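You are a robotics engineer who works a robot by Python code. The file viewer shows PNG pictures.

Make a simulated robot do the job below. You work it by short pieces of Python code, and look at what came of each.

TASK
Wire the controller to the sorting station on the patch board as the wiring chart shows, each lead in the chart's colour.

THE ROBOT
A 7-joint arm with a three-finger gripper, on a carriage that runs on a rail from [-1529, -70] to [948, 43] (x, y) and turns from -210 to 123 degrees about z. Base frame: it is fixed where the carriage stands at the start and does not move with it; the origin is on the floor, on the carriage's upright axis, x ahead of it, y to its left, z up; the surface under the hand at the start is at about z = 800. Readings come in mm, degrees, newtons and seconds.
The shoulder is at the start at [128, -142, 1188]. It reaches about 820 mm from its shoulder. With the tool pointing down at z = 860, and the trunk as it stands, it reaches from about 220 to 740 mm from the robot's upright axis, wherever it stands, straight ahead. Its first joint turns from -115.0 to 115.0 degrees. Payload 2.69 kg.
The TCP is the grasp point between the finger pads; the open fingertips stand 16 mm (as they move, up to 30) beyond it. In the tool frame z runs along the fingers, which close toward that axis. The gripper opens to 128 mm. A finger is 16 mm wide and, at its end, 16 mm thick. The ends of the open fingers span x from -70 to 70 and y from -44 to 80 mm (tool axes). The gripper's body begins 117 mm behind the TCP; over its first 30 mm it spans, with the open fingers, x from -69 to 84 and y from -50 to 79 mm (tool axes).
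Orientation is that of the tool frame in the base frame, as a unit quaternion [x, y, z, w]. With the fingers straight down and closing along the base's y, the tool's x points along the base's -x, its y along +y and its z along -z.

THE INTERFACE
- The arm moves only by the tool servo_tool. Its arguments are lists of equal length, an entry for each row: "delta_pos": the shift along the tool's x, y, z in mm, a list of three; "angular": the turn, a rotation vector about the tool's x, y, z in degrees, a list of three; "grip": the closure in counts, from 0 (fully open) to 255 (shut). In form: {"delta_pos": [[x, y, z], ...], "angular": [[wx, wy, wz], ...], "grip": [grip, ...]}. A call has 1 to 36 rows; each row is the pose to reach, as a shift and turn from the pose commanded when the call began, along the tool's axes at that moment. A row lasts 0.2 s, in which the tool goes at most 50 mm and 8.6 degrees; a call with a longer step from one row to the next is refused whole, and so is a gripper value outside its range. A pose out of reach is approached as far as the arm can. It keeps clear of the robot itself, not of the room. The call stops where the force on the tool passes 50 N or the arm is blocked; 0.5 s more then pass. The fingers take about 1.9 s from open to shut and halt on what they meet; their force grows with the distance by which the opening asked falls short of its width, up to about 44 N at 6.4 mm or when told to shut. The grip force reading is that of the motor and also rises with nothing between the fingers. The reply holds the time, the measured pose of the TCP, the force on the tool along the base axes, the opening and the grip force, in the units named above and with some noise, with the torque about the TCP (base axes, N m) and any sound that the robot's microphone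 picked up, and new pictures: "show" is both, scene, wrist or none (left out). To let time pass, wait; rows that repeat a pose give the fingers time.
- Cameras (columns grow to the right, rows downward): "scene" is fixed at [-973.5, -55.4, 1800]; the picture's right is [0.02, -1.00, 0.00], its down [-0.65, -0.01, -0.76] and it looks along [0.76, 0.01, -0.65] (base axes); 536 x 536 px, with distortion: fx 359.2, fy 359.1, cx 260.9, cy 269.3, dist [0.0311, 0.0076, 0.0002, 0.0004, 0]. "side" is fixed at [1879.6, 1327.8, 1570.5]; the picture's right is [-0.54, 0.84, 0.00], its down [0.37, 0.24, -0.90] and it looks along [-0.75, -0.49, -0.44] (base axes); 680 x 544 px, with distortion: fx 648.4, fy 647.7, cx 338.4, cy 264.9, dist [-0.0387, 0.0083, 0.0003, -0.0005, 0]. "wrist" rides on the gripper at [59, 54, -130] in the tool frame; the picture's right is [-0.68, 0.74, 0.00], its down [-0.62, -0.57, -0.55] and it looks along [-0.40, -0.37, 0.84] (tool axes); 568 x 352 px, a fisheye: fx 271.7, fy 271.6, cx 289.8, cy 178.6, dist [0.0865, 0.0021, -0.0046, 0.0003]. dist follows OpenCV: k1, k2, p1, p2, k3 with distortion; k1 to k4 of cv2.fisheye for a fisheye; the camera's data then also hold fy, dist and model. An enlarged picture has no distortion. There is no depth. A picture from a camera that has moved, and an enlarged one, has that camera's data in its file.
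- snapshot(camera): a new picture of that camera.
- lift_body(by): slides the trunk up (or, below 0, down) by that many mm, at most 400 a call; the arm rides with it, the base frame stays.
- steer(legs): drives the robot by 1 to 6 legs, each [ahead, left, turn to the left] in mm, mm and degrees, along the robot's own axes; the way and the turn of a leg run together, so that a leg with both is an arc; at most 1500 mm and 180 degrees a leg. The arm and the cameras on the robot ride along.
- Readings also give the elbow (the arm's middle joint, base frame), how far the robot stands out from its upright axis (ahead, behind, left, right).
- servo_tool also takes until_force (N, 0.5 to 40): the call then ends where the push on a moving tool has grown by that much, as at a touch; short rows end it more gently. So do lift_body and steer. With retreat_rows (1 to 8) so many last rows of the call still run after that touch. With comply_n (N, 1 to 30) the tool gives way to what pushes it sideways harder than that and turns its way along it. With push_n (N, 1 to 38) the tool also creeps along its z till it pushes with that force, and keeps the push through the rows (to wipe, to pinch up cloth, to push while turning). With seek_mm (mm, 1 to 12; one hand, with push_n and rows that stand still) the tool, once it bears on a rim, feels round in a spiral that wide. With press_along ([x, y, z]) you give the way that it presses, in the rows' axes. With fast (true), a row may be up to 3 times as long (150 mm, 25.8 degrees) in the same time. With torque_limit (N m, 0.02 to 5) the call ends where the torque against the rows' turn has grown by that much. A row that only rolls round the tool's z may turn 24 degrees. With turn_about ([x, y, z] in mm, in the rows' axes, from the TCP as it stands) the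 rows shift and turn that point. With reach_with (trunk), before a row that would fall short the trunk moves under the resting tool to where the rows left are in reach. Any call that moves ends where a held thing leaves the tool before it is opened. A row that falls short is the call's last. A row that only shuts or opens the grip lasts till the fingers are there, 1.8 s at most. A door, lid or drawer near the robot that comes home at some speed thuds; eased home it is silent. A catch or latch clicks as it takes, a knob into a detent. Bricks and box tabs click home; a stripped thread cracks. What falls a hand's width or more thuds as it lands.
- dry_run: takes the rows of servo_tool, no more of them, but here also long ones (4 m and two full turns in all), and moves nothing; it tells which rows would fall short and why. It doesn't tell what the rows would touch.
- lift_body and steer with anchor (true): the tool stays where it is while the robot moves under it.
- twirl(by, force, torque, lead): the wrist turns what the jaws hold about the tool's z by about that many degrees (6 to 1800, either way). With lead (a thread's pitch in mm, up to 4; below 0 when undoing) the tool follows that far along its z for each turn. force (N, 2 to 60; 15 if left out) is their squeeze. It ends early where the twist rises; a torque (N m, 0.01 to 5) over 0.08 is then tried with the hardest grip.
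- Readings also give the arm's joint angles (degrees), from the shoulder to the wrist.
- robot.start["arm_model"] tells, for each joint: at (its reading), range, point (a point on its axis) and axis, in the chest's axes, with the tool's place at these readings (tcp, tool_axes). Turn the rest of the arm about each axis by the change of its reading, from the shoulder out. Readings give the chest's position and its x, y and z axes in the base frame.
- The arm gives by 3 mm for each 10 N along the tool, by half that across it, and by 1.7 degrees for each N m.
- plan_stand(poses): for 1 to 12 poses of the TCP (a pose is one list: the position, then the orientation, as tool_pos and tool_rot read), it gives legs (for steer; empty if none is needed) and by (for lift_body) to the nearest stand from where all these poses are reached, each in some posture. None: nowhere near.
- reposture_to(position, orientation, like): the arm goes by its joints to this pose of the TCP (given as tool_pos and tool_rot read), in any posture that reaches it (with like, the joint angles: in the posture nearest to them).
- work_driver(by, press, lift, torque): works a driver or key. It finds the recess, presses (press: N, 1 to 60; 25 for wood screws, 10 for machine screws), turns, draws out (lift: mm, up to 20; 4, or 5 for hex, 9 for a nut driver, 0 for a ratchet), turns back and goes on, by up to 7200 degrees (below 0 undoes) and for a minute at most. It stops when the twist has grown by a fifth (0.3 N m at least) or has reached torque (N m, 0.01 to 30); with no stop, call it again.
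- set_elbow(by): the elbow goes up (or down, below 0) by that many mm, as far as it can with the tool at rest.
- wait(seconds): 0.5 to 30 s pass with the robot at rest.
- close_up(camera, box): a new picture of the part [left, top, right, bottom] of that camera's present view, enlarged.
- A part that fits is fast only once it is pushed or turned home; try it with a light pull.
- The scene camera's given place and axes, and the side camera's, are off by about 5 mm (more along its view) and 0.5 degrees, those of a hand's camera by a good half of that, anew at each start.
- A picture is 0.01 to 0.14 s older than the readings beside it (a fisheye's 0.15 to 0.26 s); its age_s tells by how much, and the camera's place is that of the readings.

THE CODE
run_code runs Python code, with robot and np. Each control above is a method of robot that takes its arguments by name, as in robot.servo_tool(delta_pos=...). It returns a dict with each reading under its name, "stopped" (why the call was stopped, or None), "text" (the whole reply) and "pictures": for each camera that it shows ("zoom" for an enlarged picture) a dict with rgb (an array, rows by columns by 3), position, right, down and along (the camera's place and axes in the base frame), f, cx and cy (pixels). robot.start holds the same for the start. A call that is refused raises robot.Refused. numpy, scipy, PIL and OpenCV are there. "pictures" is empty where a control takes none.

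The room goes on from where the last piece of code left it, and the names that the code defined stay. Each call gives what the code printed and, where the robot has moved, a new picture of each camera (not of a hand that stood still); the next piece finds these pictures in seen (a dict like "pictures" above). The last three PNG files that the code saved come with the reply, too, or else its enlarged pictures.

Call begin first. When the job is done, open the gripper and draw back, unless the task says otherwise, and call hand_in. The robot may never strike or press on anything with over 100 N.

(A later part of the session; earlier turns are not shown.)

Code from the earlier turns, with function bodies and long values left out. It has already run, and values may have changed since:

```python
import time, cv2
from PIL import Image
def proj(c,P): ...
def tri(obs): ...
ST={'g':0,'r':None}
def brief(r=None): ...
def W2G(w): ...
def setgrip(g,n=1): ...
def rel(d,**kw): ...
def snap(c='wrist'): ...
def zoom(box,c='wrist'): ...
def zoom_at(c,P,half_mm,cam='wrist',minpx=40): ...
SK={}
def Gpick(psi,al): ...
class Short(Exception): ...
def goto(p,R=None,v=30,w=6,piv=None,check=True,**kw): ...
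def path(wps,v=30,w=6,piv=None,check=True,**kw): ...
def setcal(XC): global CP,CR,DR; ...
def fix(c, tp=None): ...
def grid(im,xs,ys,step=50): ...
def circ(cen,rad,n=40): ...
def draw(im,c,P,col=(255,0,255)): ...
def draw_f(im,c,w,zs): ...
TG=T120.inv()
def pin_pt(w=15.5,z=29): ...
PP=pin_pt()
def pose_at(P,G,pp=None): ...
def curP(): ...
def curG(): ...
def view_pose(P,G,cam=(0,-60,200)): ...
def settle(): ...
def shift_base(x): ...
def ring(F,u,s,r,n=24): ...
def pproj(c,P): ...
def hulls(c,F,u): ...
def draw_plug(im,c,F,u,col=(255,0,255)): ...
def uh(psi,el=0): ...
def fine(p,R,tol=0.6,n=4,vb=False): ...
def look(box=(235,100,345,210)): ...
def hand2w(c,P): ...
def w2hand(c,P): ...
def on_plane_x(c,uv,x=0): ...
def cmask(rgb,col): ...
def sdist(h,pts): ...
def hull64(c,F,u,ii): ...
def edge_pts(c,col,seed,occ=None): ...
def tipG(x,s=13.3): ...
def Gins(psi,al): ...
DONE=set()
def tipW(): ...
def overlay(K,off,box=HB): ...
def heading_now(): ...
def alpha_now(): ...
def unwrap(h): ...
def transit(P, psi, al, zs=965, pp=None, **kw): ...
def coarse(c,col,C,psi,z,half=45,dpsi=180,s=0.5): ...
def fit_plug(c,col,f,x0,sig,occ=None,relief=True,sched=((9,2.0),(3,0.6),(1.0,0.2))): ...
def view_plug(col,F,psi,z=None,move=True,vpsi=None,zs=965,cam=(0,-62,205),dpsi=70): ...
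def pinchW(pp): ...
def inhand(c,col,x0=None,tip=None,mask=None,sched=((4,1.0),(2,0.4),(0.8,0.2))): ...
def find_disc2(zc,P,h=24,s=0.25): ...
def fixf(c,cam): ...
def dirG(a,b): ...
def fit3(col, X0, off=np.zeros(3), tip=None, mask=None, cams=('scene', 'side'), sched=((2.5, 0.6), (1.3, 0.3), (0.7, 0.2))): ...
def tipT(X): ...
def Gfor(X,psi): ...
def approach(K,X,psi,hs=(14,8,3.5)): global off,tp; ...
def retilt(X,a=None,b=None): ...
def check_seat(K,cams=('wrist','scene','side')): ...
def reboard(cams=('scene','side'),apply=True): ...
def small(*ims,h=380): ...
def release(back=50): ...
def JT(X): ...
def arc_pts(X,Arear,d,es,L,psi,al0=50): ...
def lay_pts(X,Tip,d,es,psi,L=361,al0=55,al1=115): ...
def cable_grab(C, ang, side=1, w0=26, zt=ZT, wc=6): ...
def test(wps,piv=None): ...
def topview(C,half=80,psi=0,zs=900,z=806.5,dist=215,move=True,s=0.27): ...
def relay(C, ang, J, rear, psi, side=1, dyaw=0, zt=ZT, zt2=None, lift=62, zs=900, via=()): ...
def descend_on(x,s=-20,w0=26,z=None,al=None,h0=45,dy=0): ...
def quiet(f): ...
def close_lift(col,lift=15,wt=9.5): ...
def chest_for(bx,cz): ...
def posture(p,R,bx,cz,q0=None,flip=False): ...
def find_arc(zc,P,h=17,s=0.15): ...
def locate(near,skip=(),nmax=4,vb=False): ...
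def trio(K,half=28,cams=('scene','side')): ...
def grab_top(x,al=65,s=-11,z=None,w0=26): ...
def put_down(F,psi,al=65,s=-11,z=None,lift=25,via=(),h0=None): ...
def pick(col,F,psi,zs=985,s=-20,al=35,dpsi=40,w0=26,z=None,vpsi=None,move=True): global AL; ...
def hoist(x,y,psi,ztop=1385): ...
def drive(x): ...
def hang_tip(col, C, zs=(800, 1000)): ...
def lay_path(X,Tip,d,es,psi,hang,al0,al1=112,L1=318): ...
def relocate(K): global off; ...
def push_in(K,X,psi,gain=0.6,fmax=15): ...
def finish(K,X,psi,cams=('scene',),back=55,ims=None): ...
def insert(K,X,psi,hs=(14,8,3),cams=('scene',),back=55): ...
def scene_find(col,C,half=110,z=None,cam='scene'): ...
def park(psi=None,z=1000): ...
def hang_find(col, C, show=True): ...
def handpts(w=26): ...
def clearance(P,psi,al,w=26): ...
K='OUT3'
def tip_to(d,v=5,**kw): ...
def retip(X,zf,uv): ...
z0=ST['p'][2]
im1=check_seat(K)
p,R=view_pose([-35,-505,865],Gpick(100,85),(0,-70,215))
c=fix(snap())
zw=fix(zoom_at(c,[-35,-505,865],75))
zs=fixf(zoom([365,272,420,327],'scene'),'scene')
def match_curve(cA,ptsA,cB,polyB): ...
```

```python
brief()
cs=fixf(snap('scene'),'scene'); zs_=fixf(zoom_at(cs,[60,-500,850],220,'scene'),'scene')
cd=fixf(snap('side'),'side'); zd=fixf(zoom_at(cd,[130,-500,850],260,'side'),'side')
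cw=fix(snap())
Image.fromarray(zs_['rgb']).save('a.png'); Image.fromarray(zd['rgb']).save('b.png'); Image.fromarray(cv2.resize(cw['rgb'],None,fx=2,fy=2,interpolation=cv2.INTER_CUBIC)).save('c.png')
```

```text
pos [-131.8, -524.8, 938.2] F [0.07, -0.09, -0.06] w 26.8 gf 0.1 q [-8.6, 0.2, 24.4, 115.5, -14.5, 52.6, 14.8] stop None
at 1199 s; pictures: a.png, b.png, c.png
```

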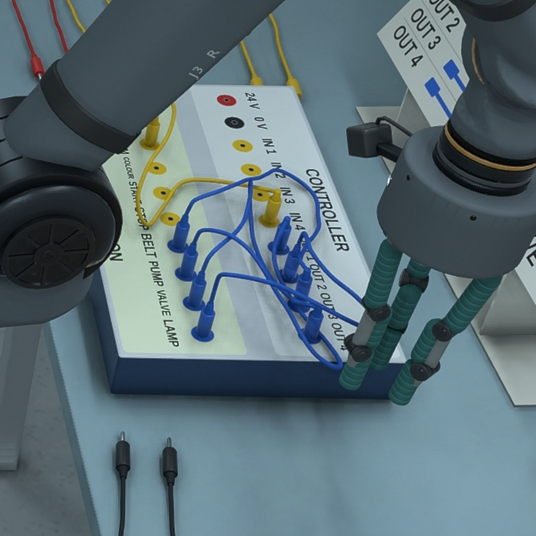

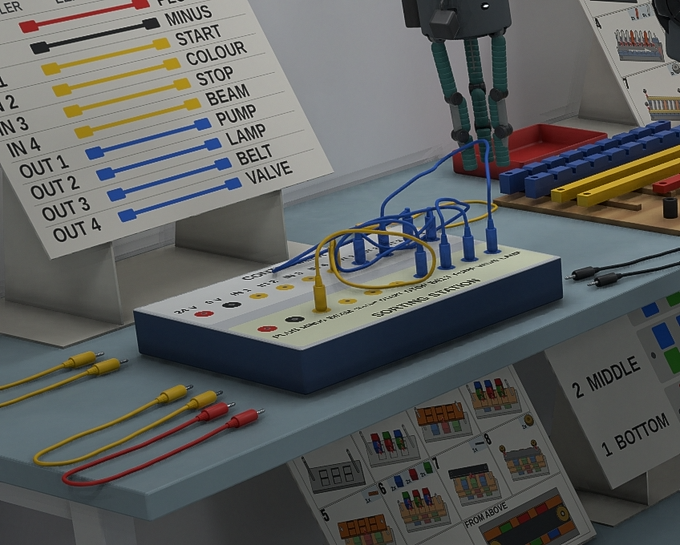

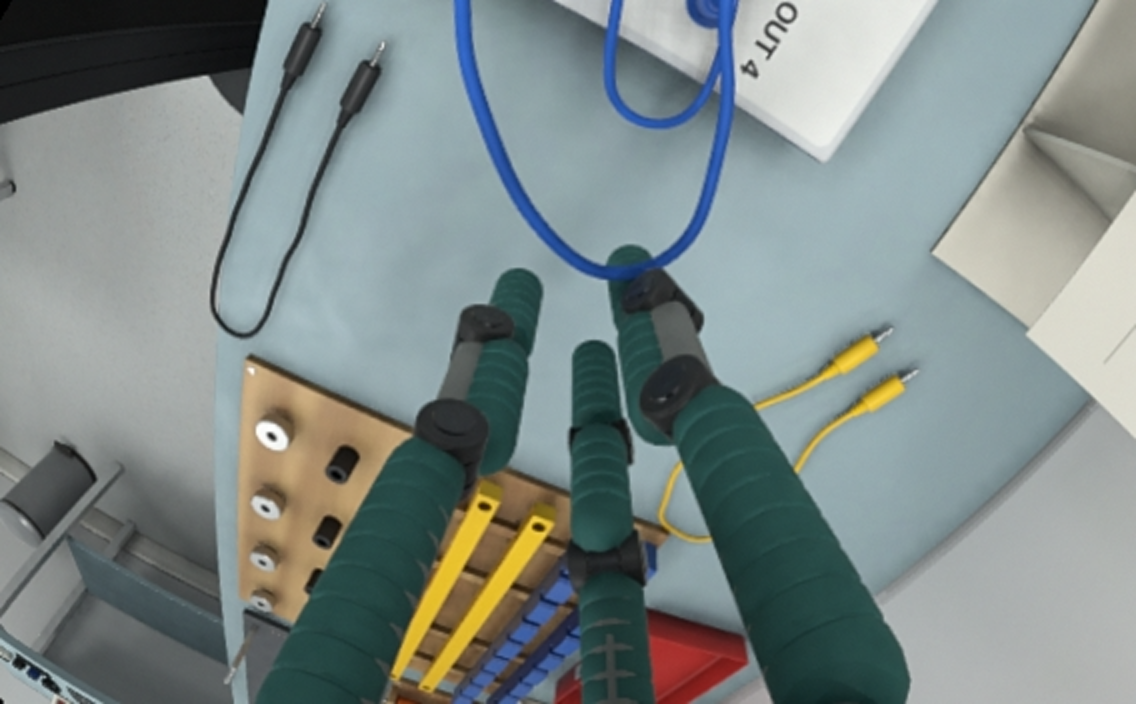

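```python
rel([-35,0,0],v=10)
CA=np.array([-74,-510,868.]); G=Gpick(0,52); ppc=TG.apply([0,3.0,22]); zt=G.apply([0,0,1])
wp=[pose_at([-165,-515,925],Gpick(66,80)),pose_at([-160,-512,925],Gpick(33,68)),pose_at(CA-zt*75+[-15,0,0],G,ppc)]
print(test(wp,PP))
path(wp,piv=PP,v=15); setgrip(W2G(38),2); settle(); brief()
cw=fix(snap()); im=cw['rgb'].copy()
Cab=np.array([(-54,-488,887),(-70,-496,879),(-74,-510,868),(-68,-523,860),(-55,-527,861)],float)
for q in proj(cw,Cab).astype(int): cv2.circle(im,tuple(q),2,(255,0,255),-1)
Image.fromarray(cv2.resize(im,None,fx=2,fy=2,interpolation=cv2.INTER_CUBIC)).save('a.png')
z=zoom_at(cw,SK['OUT3']+[-20,0,10],70); Image.fromarray(z['rgb']).save('b.png')
```

```text
('every row is in reach', [-0.0, 25.0, 30.0, 123.0, 28.0, 63.0, 43.0])
pos [-151.3, -509.4, 942.5] F [-0.49, 0.14, 0.38] w 37.6 gf 0.1 q [-0.3, 24.8, 30.3, 123.7, 28.1, 62.4, 42.8] stop None
at 1205 s; pictures: scene, wrist, side, a.png, b.png
```

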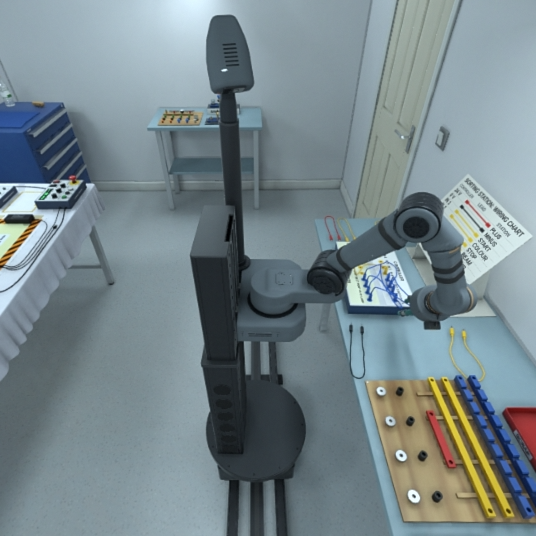

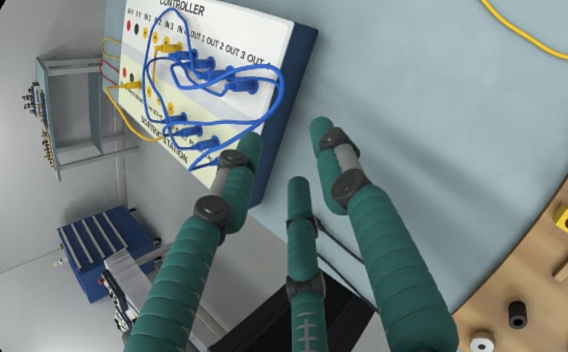

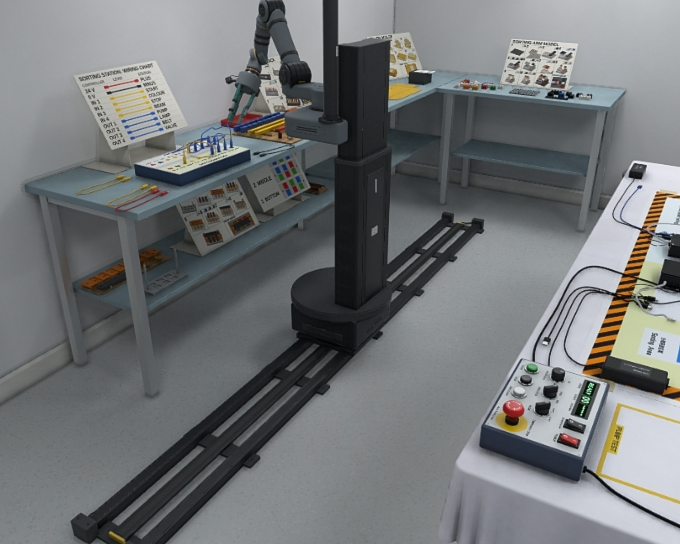

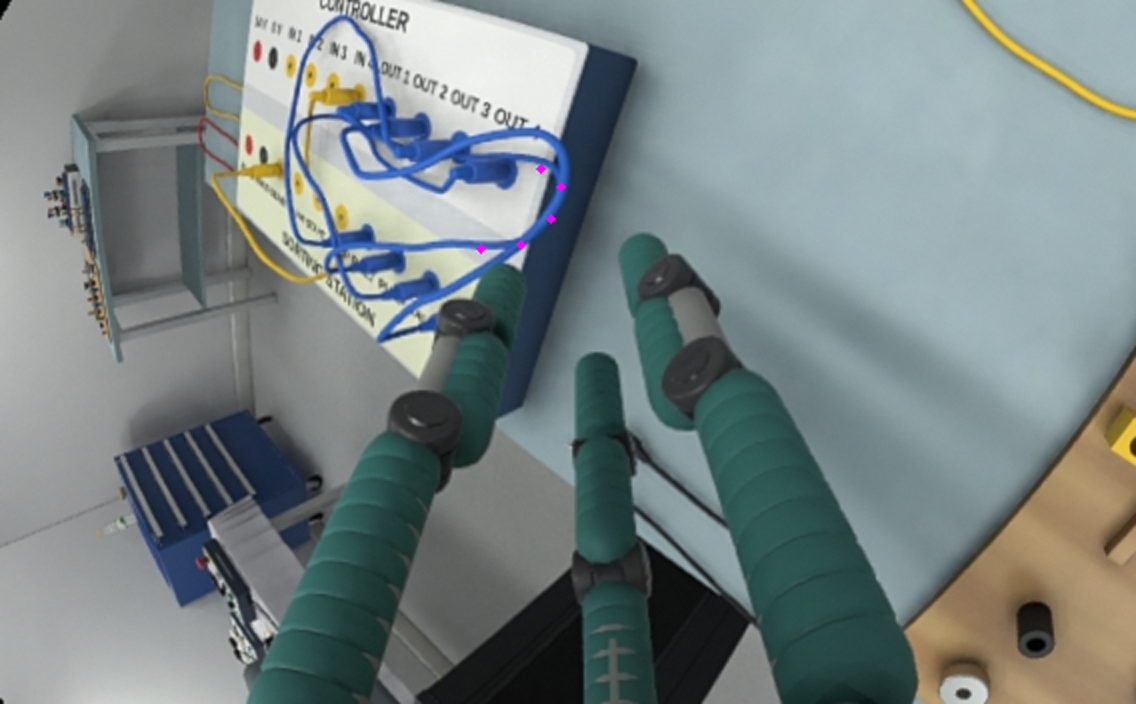

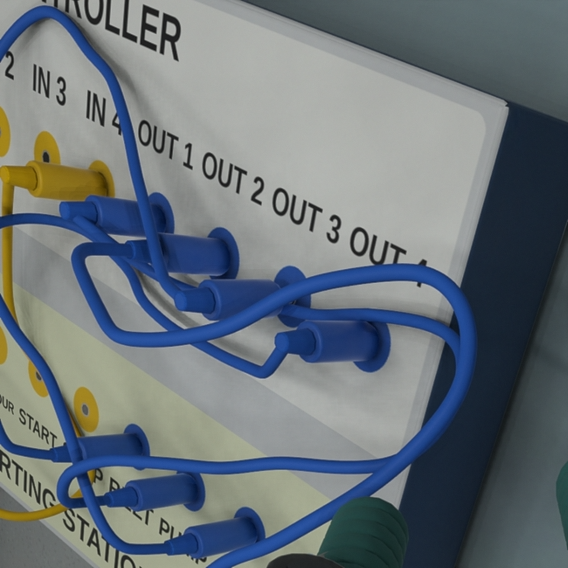

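```python
ppc=TG.apply([0,4.0,19])
path([pose_at(CA-zt*45,G,ppc),pose_at(CA-zt*15,G,ppc)],v=8,piv=PP); settle()
goto(*pose_at(CA,G,ppc),v=3,until_force=4); settle(); brief()
i1=look((200,70,380,250))['rgb']
setgrip(W2G(20),2); i2=look((200,70,380,250))['rgb']
cs=fixf(snap('scene'),'scene'); z=zoom_at(cs,CA+[30,0,0],80,'scene')
Image.fromarray(small(i1,i2,z['rgb'],h=450)).save('a.png')
```

```text
pos [-86.8, -510.1, 881.8] F [-0.09, -0.2, 0.3] w 37.6 gf 0.1 q [-10.0, 27.3, 40.4, 126.2, 45.3, 50.5, 36.0] stop None
at 1211 s; pictures: scene, wrist, side, a.png
```

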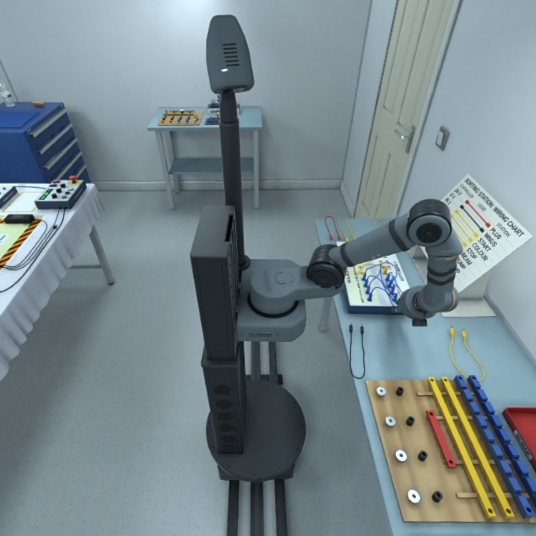

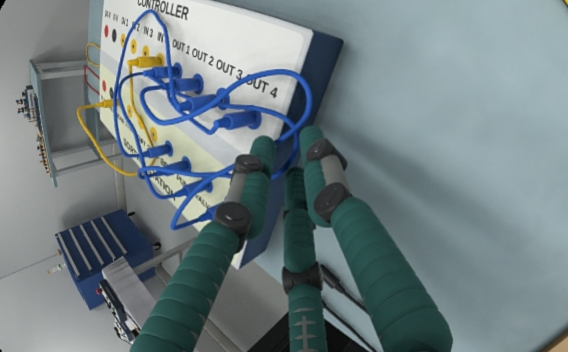

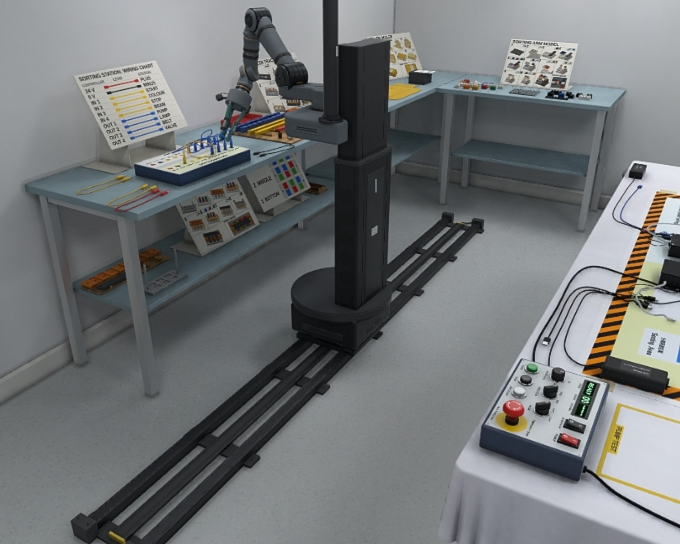

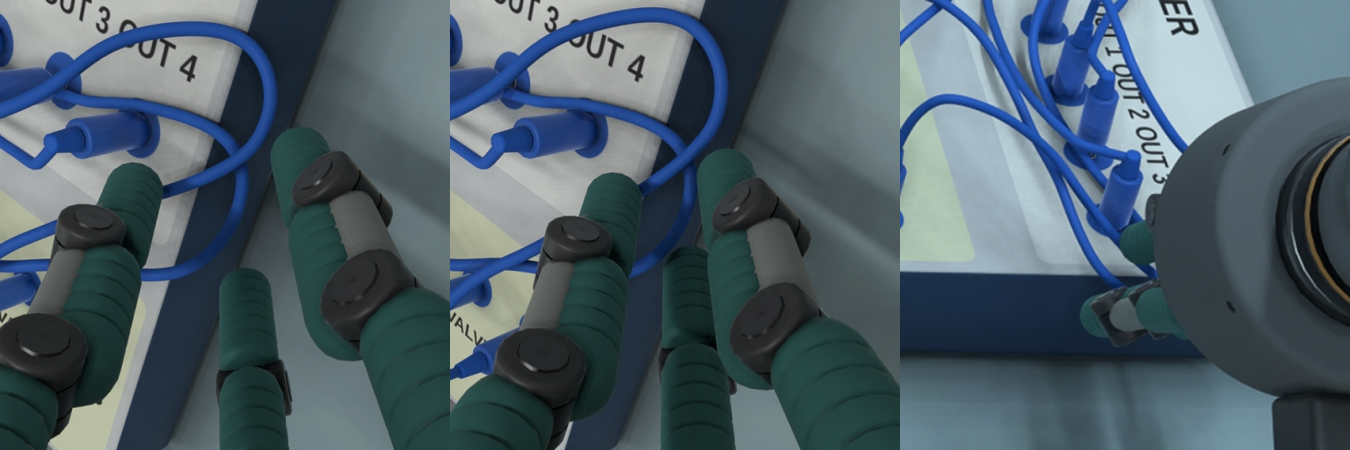

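```python
setgrip(W2G(8),2); settle(); brief()
i1=look((160,40,400,280))['rgb']
r=rel([6,0,25],v=3,until_force=2.5); settle(); brief()
i2=look((160,40,400,280))['rgb']
Image.fromarray(small(i1,i2,h=560)).save('a.png')
```

```text
pos [-87.9, -510.6, 881.2] F [-0.6, -0.25, 0.02] w 7.9 gf 0.4 q [-9.8, 27.3, 40.8, 126.0, 45.3, 50.8, 35.5] stop None
pos [-81.6, -511.0, 906.6] F [-0.08, -0.4, 0.1] w 7.9 gf 0.0 q [-9.5, 25.8, 35.7, 126.8, 41.9, 53.2, 40.2] stop None
at 1217 s; pictures: scene, wrist, side, a.png
```

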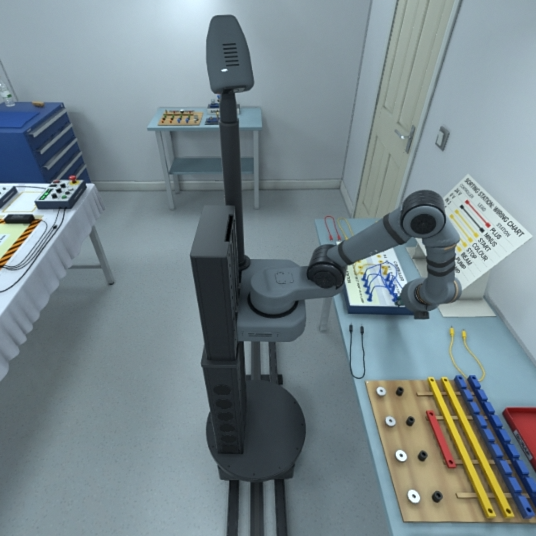

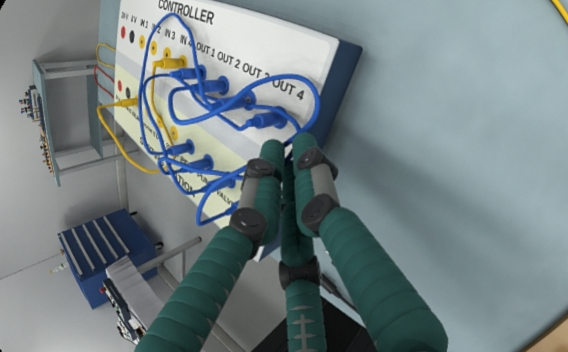

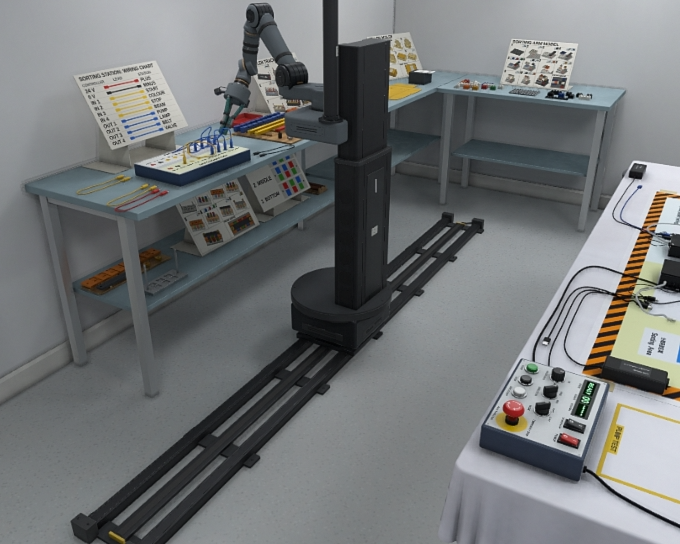

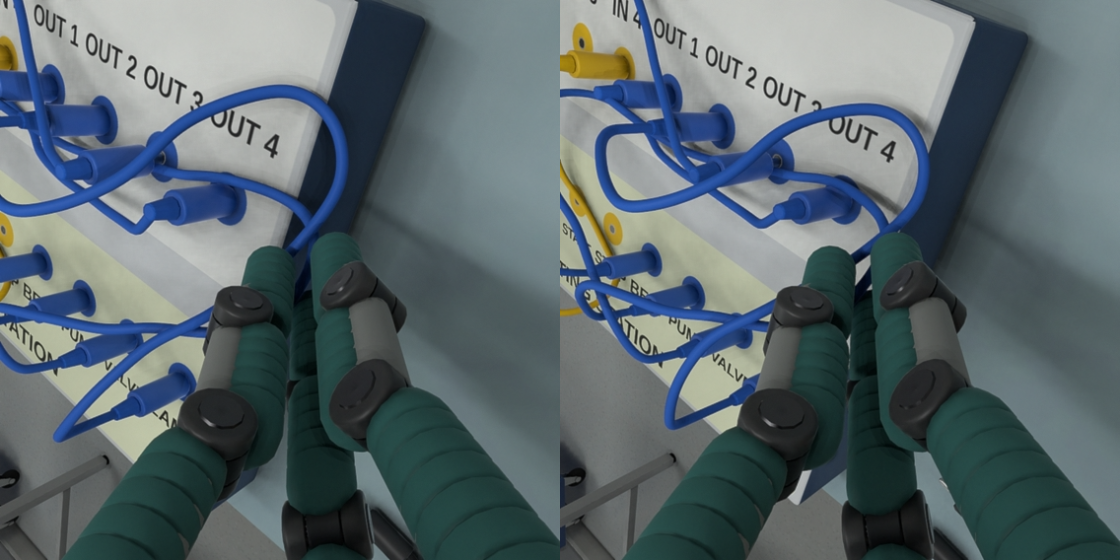

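```python
r=rel([18,0,28],v=3,until_force=2.5); settle(); brief()
i1=look((160,40,400,280))['rgb']
if not r['stopped']:
    r=rel([8,45,0],v=3,until_force=2.5); settle(); brief()
i2=look((140,10,380,250))['rgb']
cs=fixf(snap('scene'),'scene'); z=zoom_at(cs,SK['OUT3']+[0,20,20],80,'scene')
Image.fromarray(small(i1,i2,z['rgb'],h=500)).save('a.png')
```

```text
pos [-64.2, -510.0, 934.3] F [-0.43, -0.21, -0.28] w 7.9 gf 0.3 q [-10.6, 24.1, 30.3, 127.3, 39.6, 55.6, 45.7] stop None
pos [-56.4, -465.7, 934.7] F [-0.2, -0.15, 0.15] w 7.9 gf 0.1 q [-12.7, 28.1, 25.7, 138.5, 44.4, 51.9, 38.8] stop None
at 1225 s; pictures: scene, wrist, side, a.png
```

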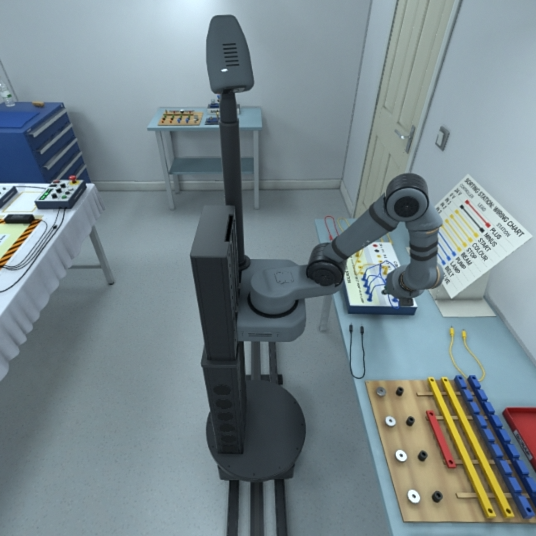

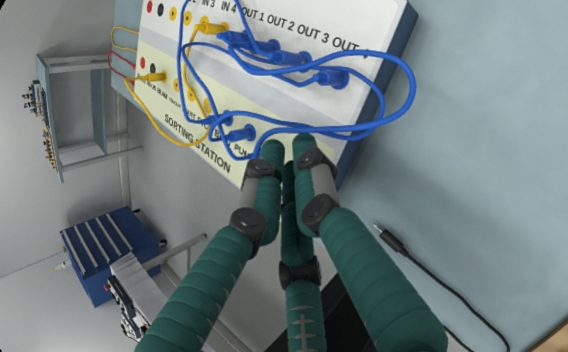

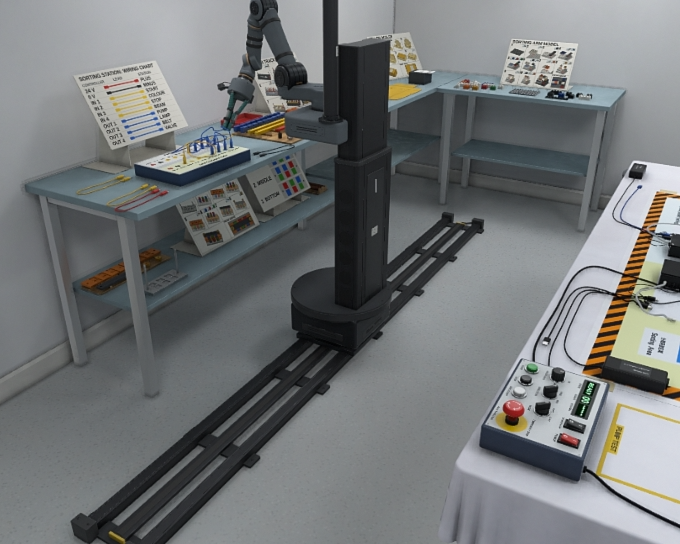

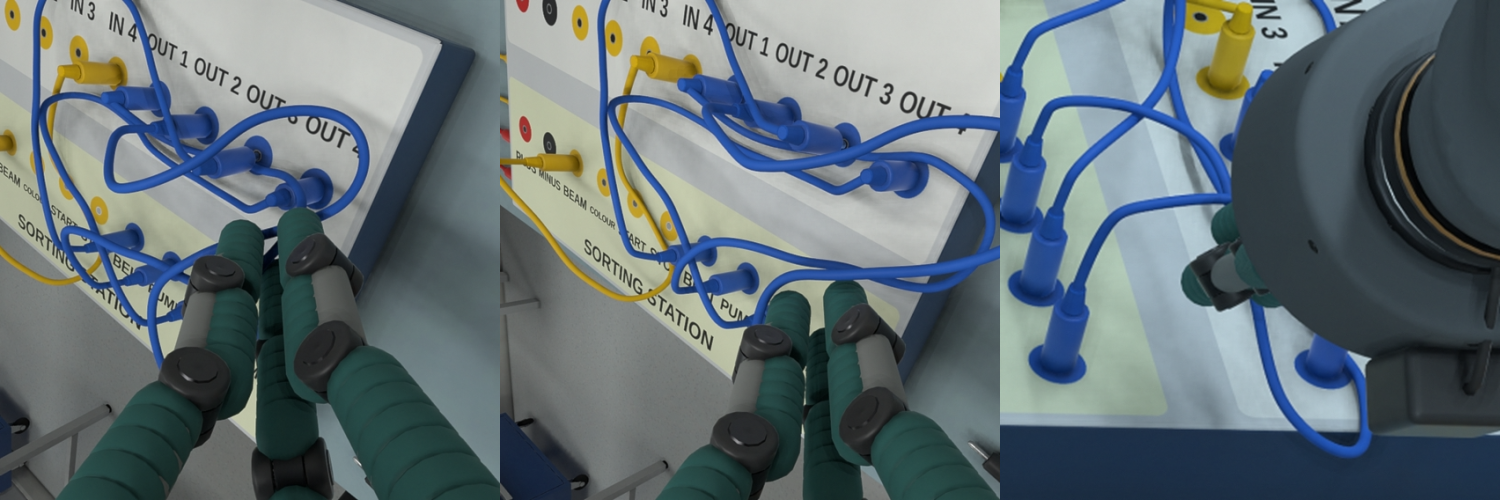

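```python
path([(ST['p']+[-10,0,45],ST['R']),(ST['p']+[-120,-10,45],ST['R'])],v=10); settle()
path([pose_at(CA-zt*75+[-25,0,-10],G,ppc)],v=10,piv=PP); setgrip(W2G(32),2); settle(); brief()
cw=fix(snap()); z=fix(zoom_at(cw,SK['OUT4']+[-40,10,30],100)); im=z['rgb'].copy()
for q in proj(z,Cab).astype(int): cv2.circle(im,tuple(q),3,(255,0,255),-1)
cs=fixf(snap('scene'),'scene'); z2=fixf(zoom_at(cs,SK['OUT4']+[-20,20,30],110,'scene'),'scene'); im2=z2['rgb'].copy()
for q in proj(z2,Cab).astype(int): cv2.circle(im2,tuple(q),3,(255,0,255),-1)
cd=fixf(snap('side'),'side'); z3=fixf(zoom_at(cd,SK['OUT4']+[-20,20,30],130,'side'),'side'); im3=z3['rgb'].copy()
Image.fromarray(small(im,im2,im3,h=540)).save('a.png')
```

```text
pos [-161.0, -508.4, 928.9] F [0.37, 0.24, -0.35] w 32.2 gf 0.0 q [1.0, 24.6, 33.0, 123.0, 28.5, 61.2, 41.1] stop None
at 1232 s; pictures: scene, wrist, side, a.png
```

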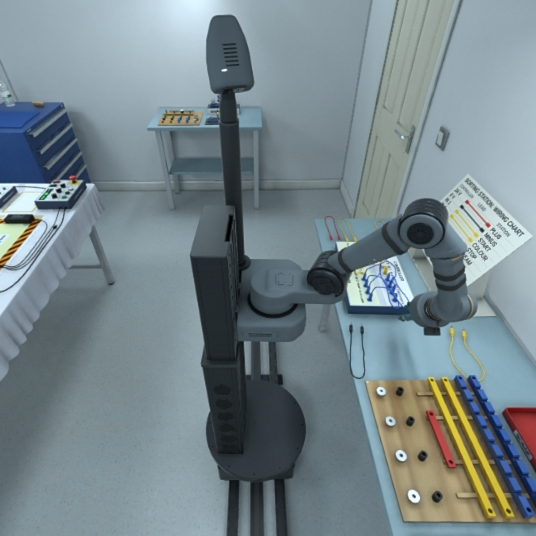

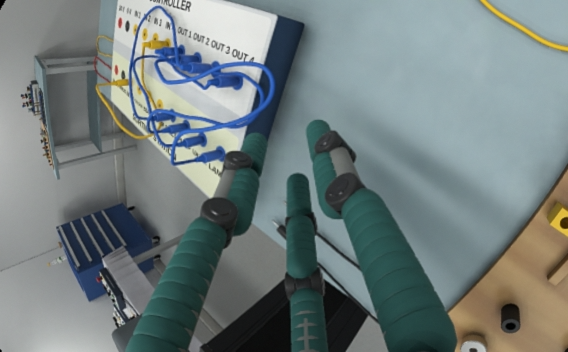

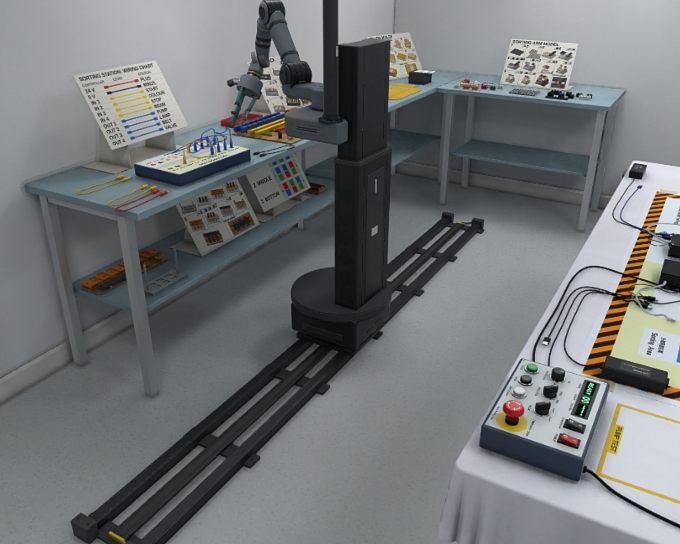

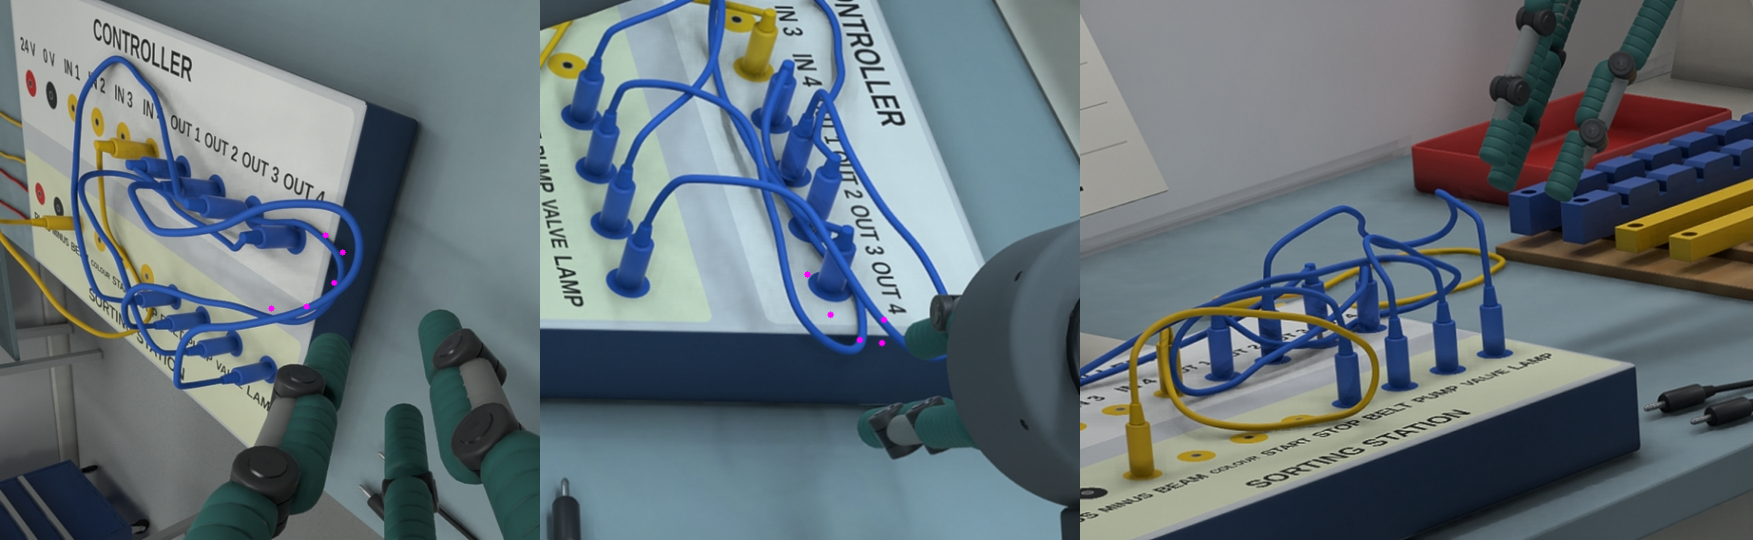

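```python
sA=z2['rgb'].shape[0]/540; sB=z['rgb'].shape[0]/540
pa=np.array([(320,310),(322,335),(313,349),(298,350),(280,336),(262,305),(247,260)])*sA
pb=np.array([(290,226),(315,232),(333,247),(342,270),(336,295),(318,313),(290,320),(260,314),(220,300),(190,292)])*sB
Cab=match_curve(z2,pa,z,pb)
pa=np.array([(310,280),(340,320),(362,345),(400,358)])*sA
pb=np.array([(200,330),(240,322),(290,315),(325,303),(350,280),(360,245),(350,218),(325,205)])*sB
Cup=match_curve(z2,pa,z,pb)
Image.fromarray(z['rgb']).save('a.png')
```

```text
[317.63 307.7 ] [ -40.31 -522.63  851.96] 0.04 21
[319.61 332.52] [ -56.27 -519.24  852.55] 0.01 43
[310.68 346.41] [ -65.73 -512.57  853.77] 0.19 59
[295.79 347.41] [ -59.4  -509.5   846.09] 0.04 59
[277.93 333.51] [ -69.6  -494.63  865.32] 0.01 92
[260.06 302.74] [ -62.92 -485.72  877.45] 0.01 115
[245.17 258.07] [ -45.38 -481.23  887.39] 0.07 141
[307.7  277.93] [ -75.39 -496.46  905.41] 0.22 33
[337.48 317.63] [ -89.55 -507.53  896.48] 0.05 53
[359.32 342.44] [ -93.95 -518.14  886.14] 0.06 73
[397.04 355.35] [ -92.04 -536.58  877.79] 0.89 99
at 1232 s; pictures: a.png
```

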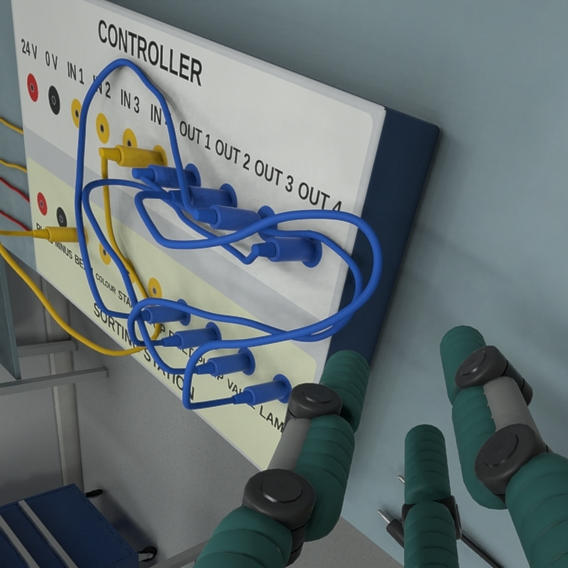

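```python
CA=np.array([-70,-503,860.]); G=Gpick(0,42); zt=G.apply([0,0,1]); ppc=TG.apply([0,4.0,17])
path([pose_at(CA-zt*75,G,ppc),pose_at(CA-zt*45,G,ppc),pose_at(CA-zt*20,G,ppc)],v=8,piv=PP); settle()
i0=look((200,70,380,250))['rgb']
goto(*pose_at(CA,G,ppc),v=3,until_force=3); settle(); brief()
i1=look((200,70,380,250))['rgb']
setgrip(W2G(14),2); i2=look((200,70,380,250))['rgb']
Image.fromarray(small(i0,i1,i2,h=480)).save('a.png')
```

```text
pos [-82.4, -501.6, 868.5] F [-0.66, 0.1, 0.8] w 32.2 gf 0.1 q [-6.4, 28.3, 49.4, 125.4, 48.7, 58.3, 20.6] stop None
at 1239 s; pictures: scene, wrist, side, a.png
```

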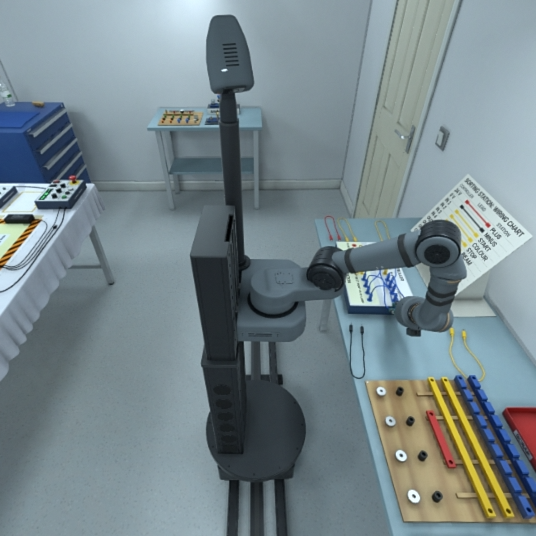

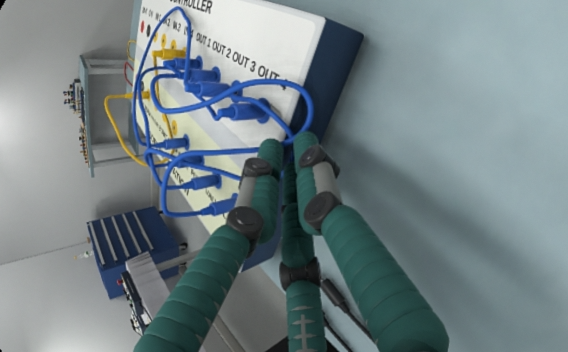

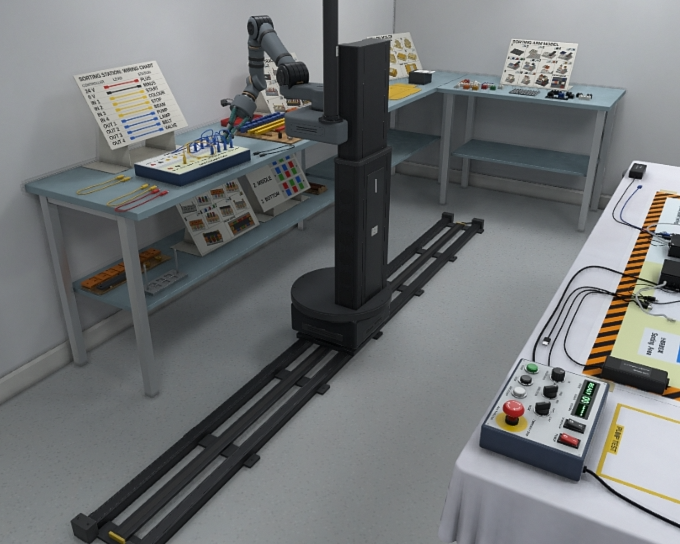

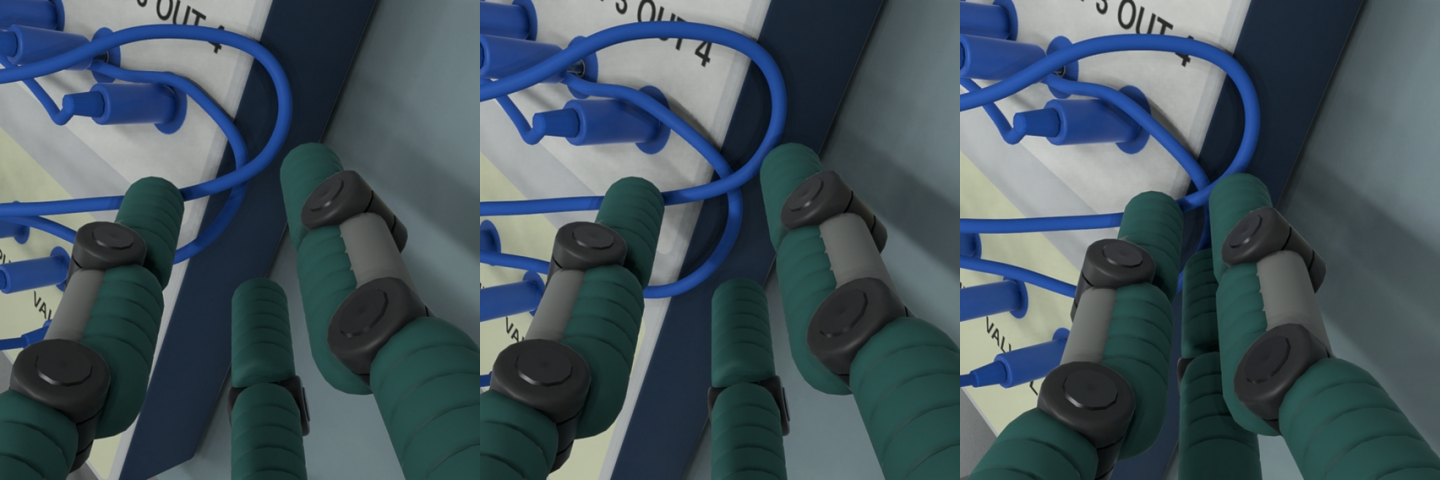

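```python
setgrip(W2G(7),2); setgrip(W2G(3),2); settle(); brief()
i1=look((200,70,380,250))['rgb']
r=rel([4,0,22],v=3,until_force=2.5); settle(); brief()
i2=look((200,70,380,250))['rgb']
cs=fixf(snap('scene'),'scene'); z=zoom_at(cs,SK['OUT4']+[-20,20,20],80,'scene')
Image.fromarray(small(i1,i2,z['rgb'],h=500)).save('a.png')
```

```text
pos [-82.8, -501.6, 868.8] F [-0.45, -0.41, 0.58] w 4.8 gf 0.1 q [-6.3, 28.3, 49.4, 125.4, 48.6, 58.3, 20.5] stop None
STOPPED stopped in row 3: the held thing left the tool; the commanded pose is now the measured one
pos [-83.7, -500.8, 871.3] F [-0.08, -0.22, -0.05] w 2.9 gf 0.1 q [-6.4, 28.3, 48.9, 125.6, 48.5, 58.5, 20.7] stop None
at 1248 s; pictures: scene, wrist, side, a.png
```

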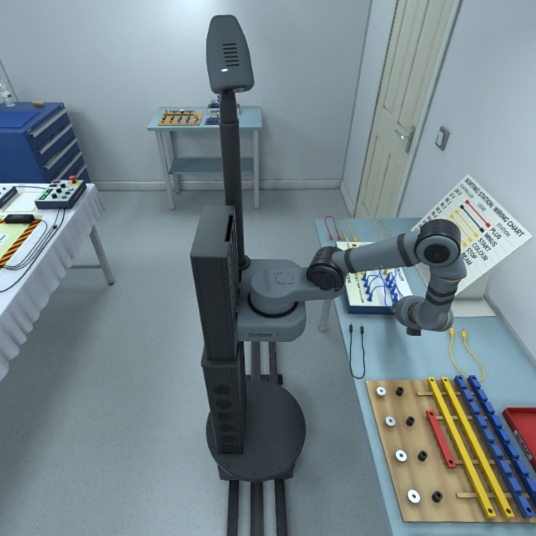

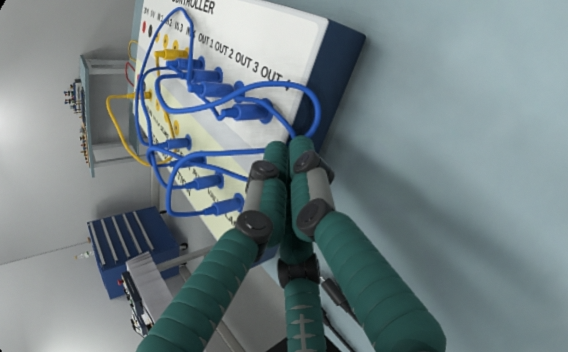

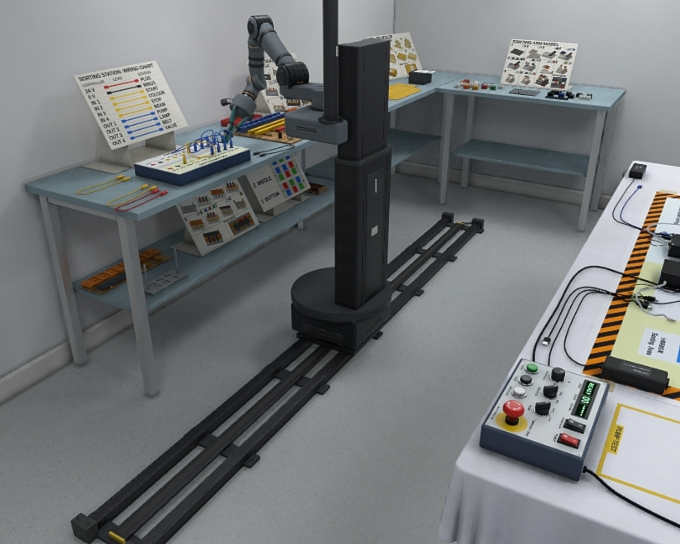

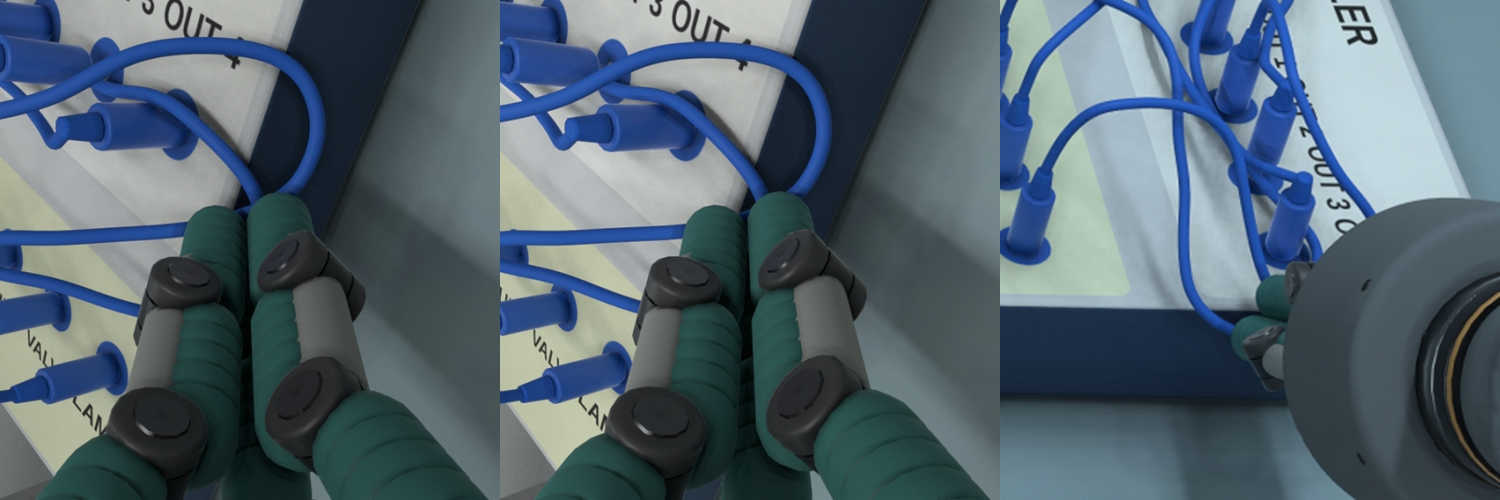

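```python
r=rel([0,0,22],v=3,until_force=2.5); settle(); brief()
i2=look((200,70,380,250))['rgb']
cs=fixf(snap('scene'),'scene'); z=zoom_at(cs,SK['OUT4']+[-20,20,20],80,'scene')
Image.fromarray(small(i2,z['rgb'],h=560)).save('a.png')
```

```text
pos [-82.4, -502.2, 894.2] F [-0.35, -0.05, -0.06] w 2.9 gf 0.1 q [-5.7, 27.3, 44.6, 126.7, 46.0, 60.2, 23.9] stop None
at 1251 s; pictures: scene, wrist, side, a.png
```

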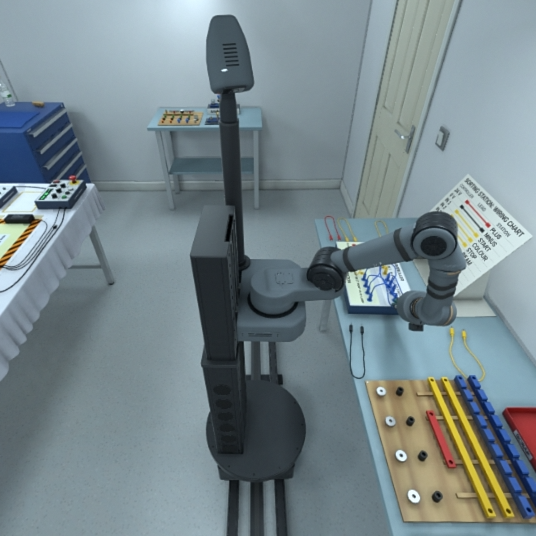

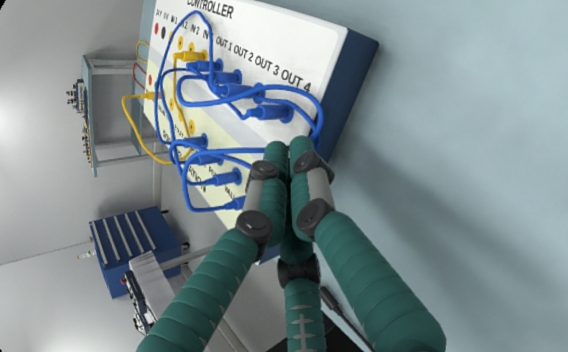

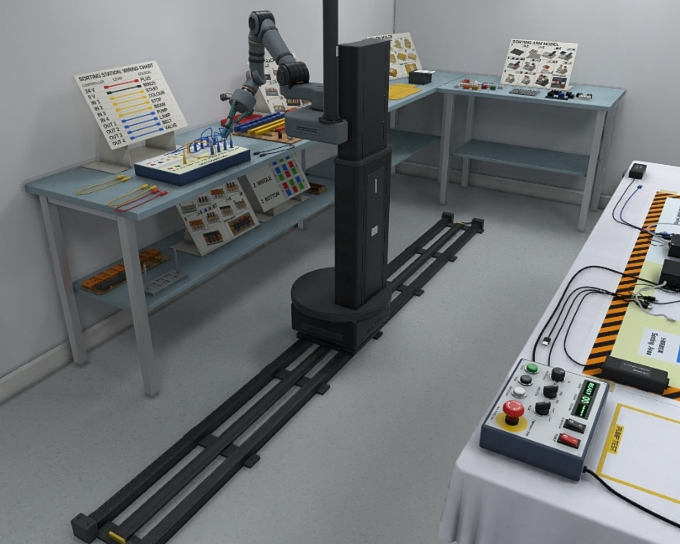

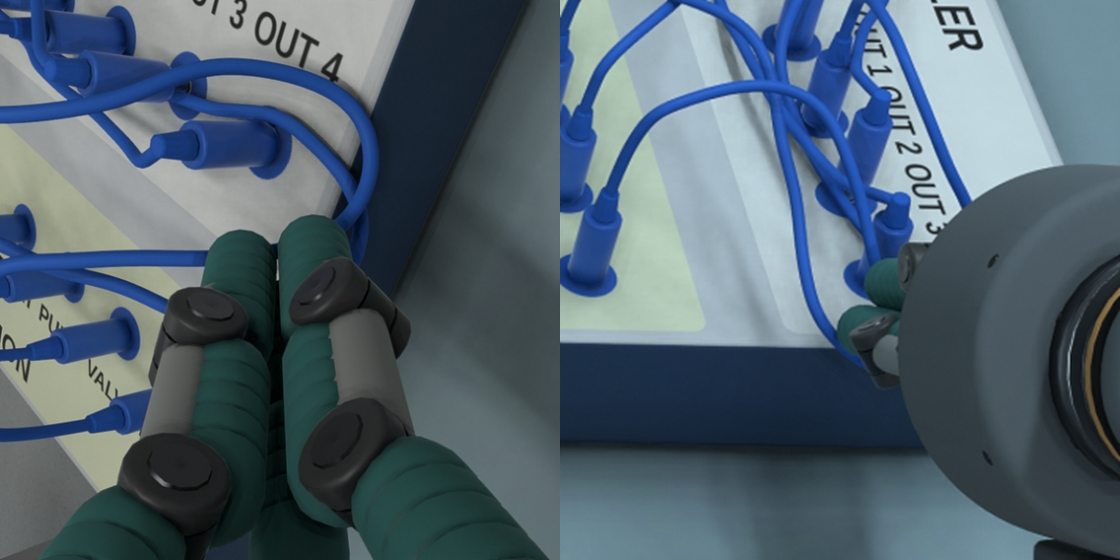

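```python
setgrip(W2G(26),2); path([(ST['p']-zt*60,ST['R'])],v=10); settle()
C=np.array([-10,-485,885.])
p,R=view_pose(C,Gpick(0,80),(0,-75,215)); transit(p+R.apply(PP),0,80,zs=985); settle(); brief()
cA=fix(zoom_at(fix(snap()),C,95))
p,R=view_pose(C,Gpick(90,80),(0,-75,215)); transit(p+R.apply(PP),90,80,zs=985); settle(); brief()
cB=fix(zoom_at(fix(snap()),C,95))
cs=fixf(snap('scene'),'scene'); cS=fixf(zoom_at(cs,C,95,'scene'),'scene')
Image.fromarray(cA['rgb']).save('a.png'); Image.fromarray(cB['rgb']).save('b.png'); Image.fromarray(cS['rgb']).save('c.png')
print(cA['position'],cB['position'])
```

```text
pos [-35.7, -455.8, 971.2] F [-0.07, -0.14, -0.08] w 26.8 gf 0.0 q [-30.0, 21.9, 8.7, 131.9, 3.9, 45.1, 104.5] stop None
pos [-38.4, -509.3, 969.5] F [0.08, -0.11, 0.32] w 26.8 gf 0.1 q [-16.3, -2.3, 26.3, 103.7, -15.7, 70.4, 27.4] stop None
[ -32.52 -536.2  1107.08] [  43.13 -507.16 1104.72]
at 1261 s; pictures: scene, wrist, side, a.png, b.png, c.png
```

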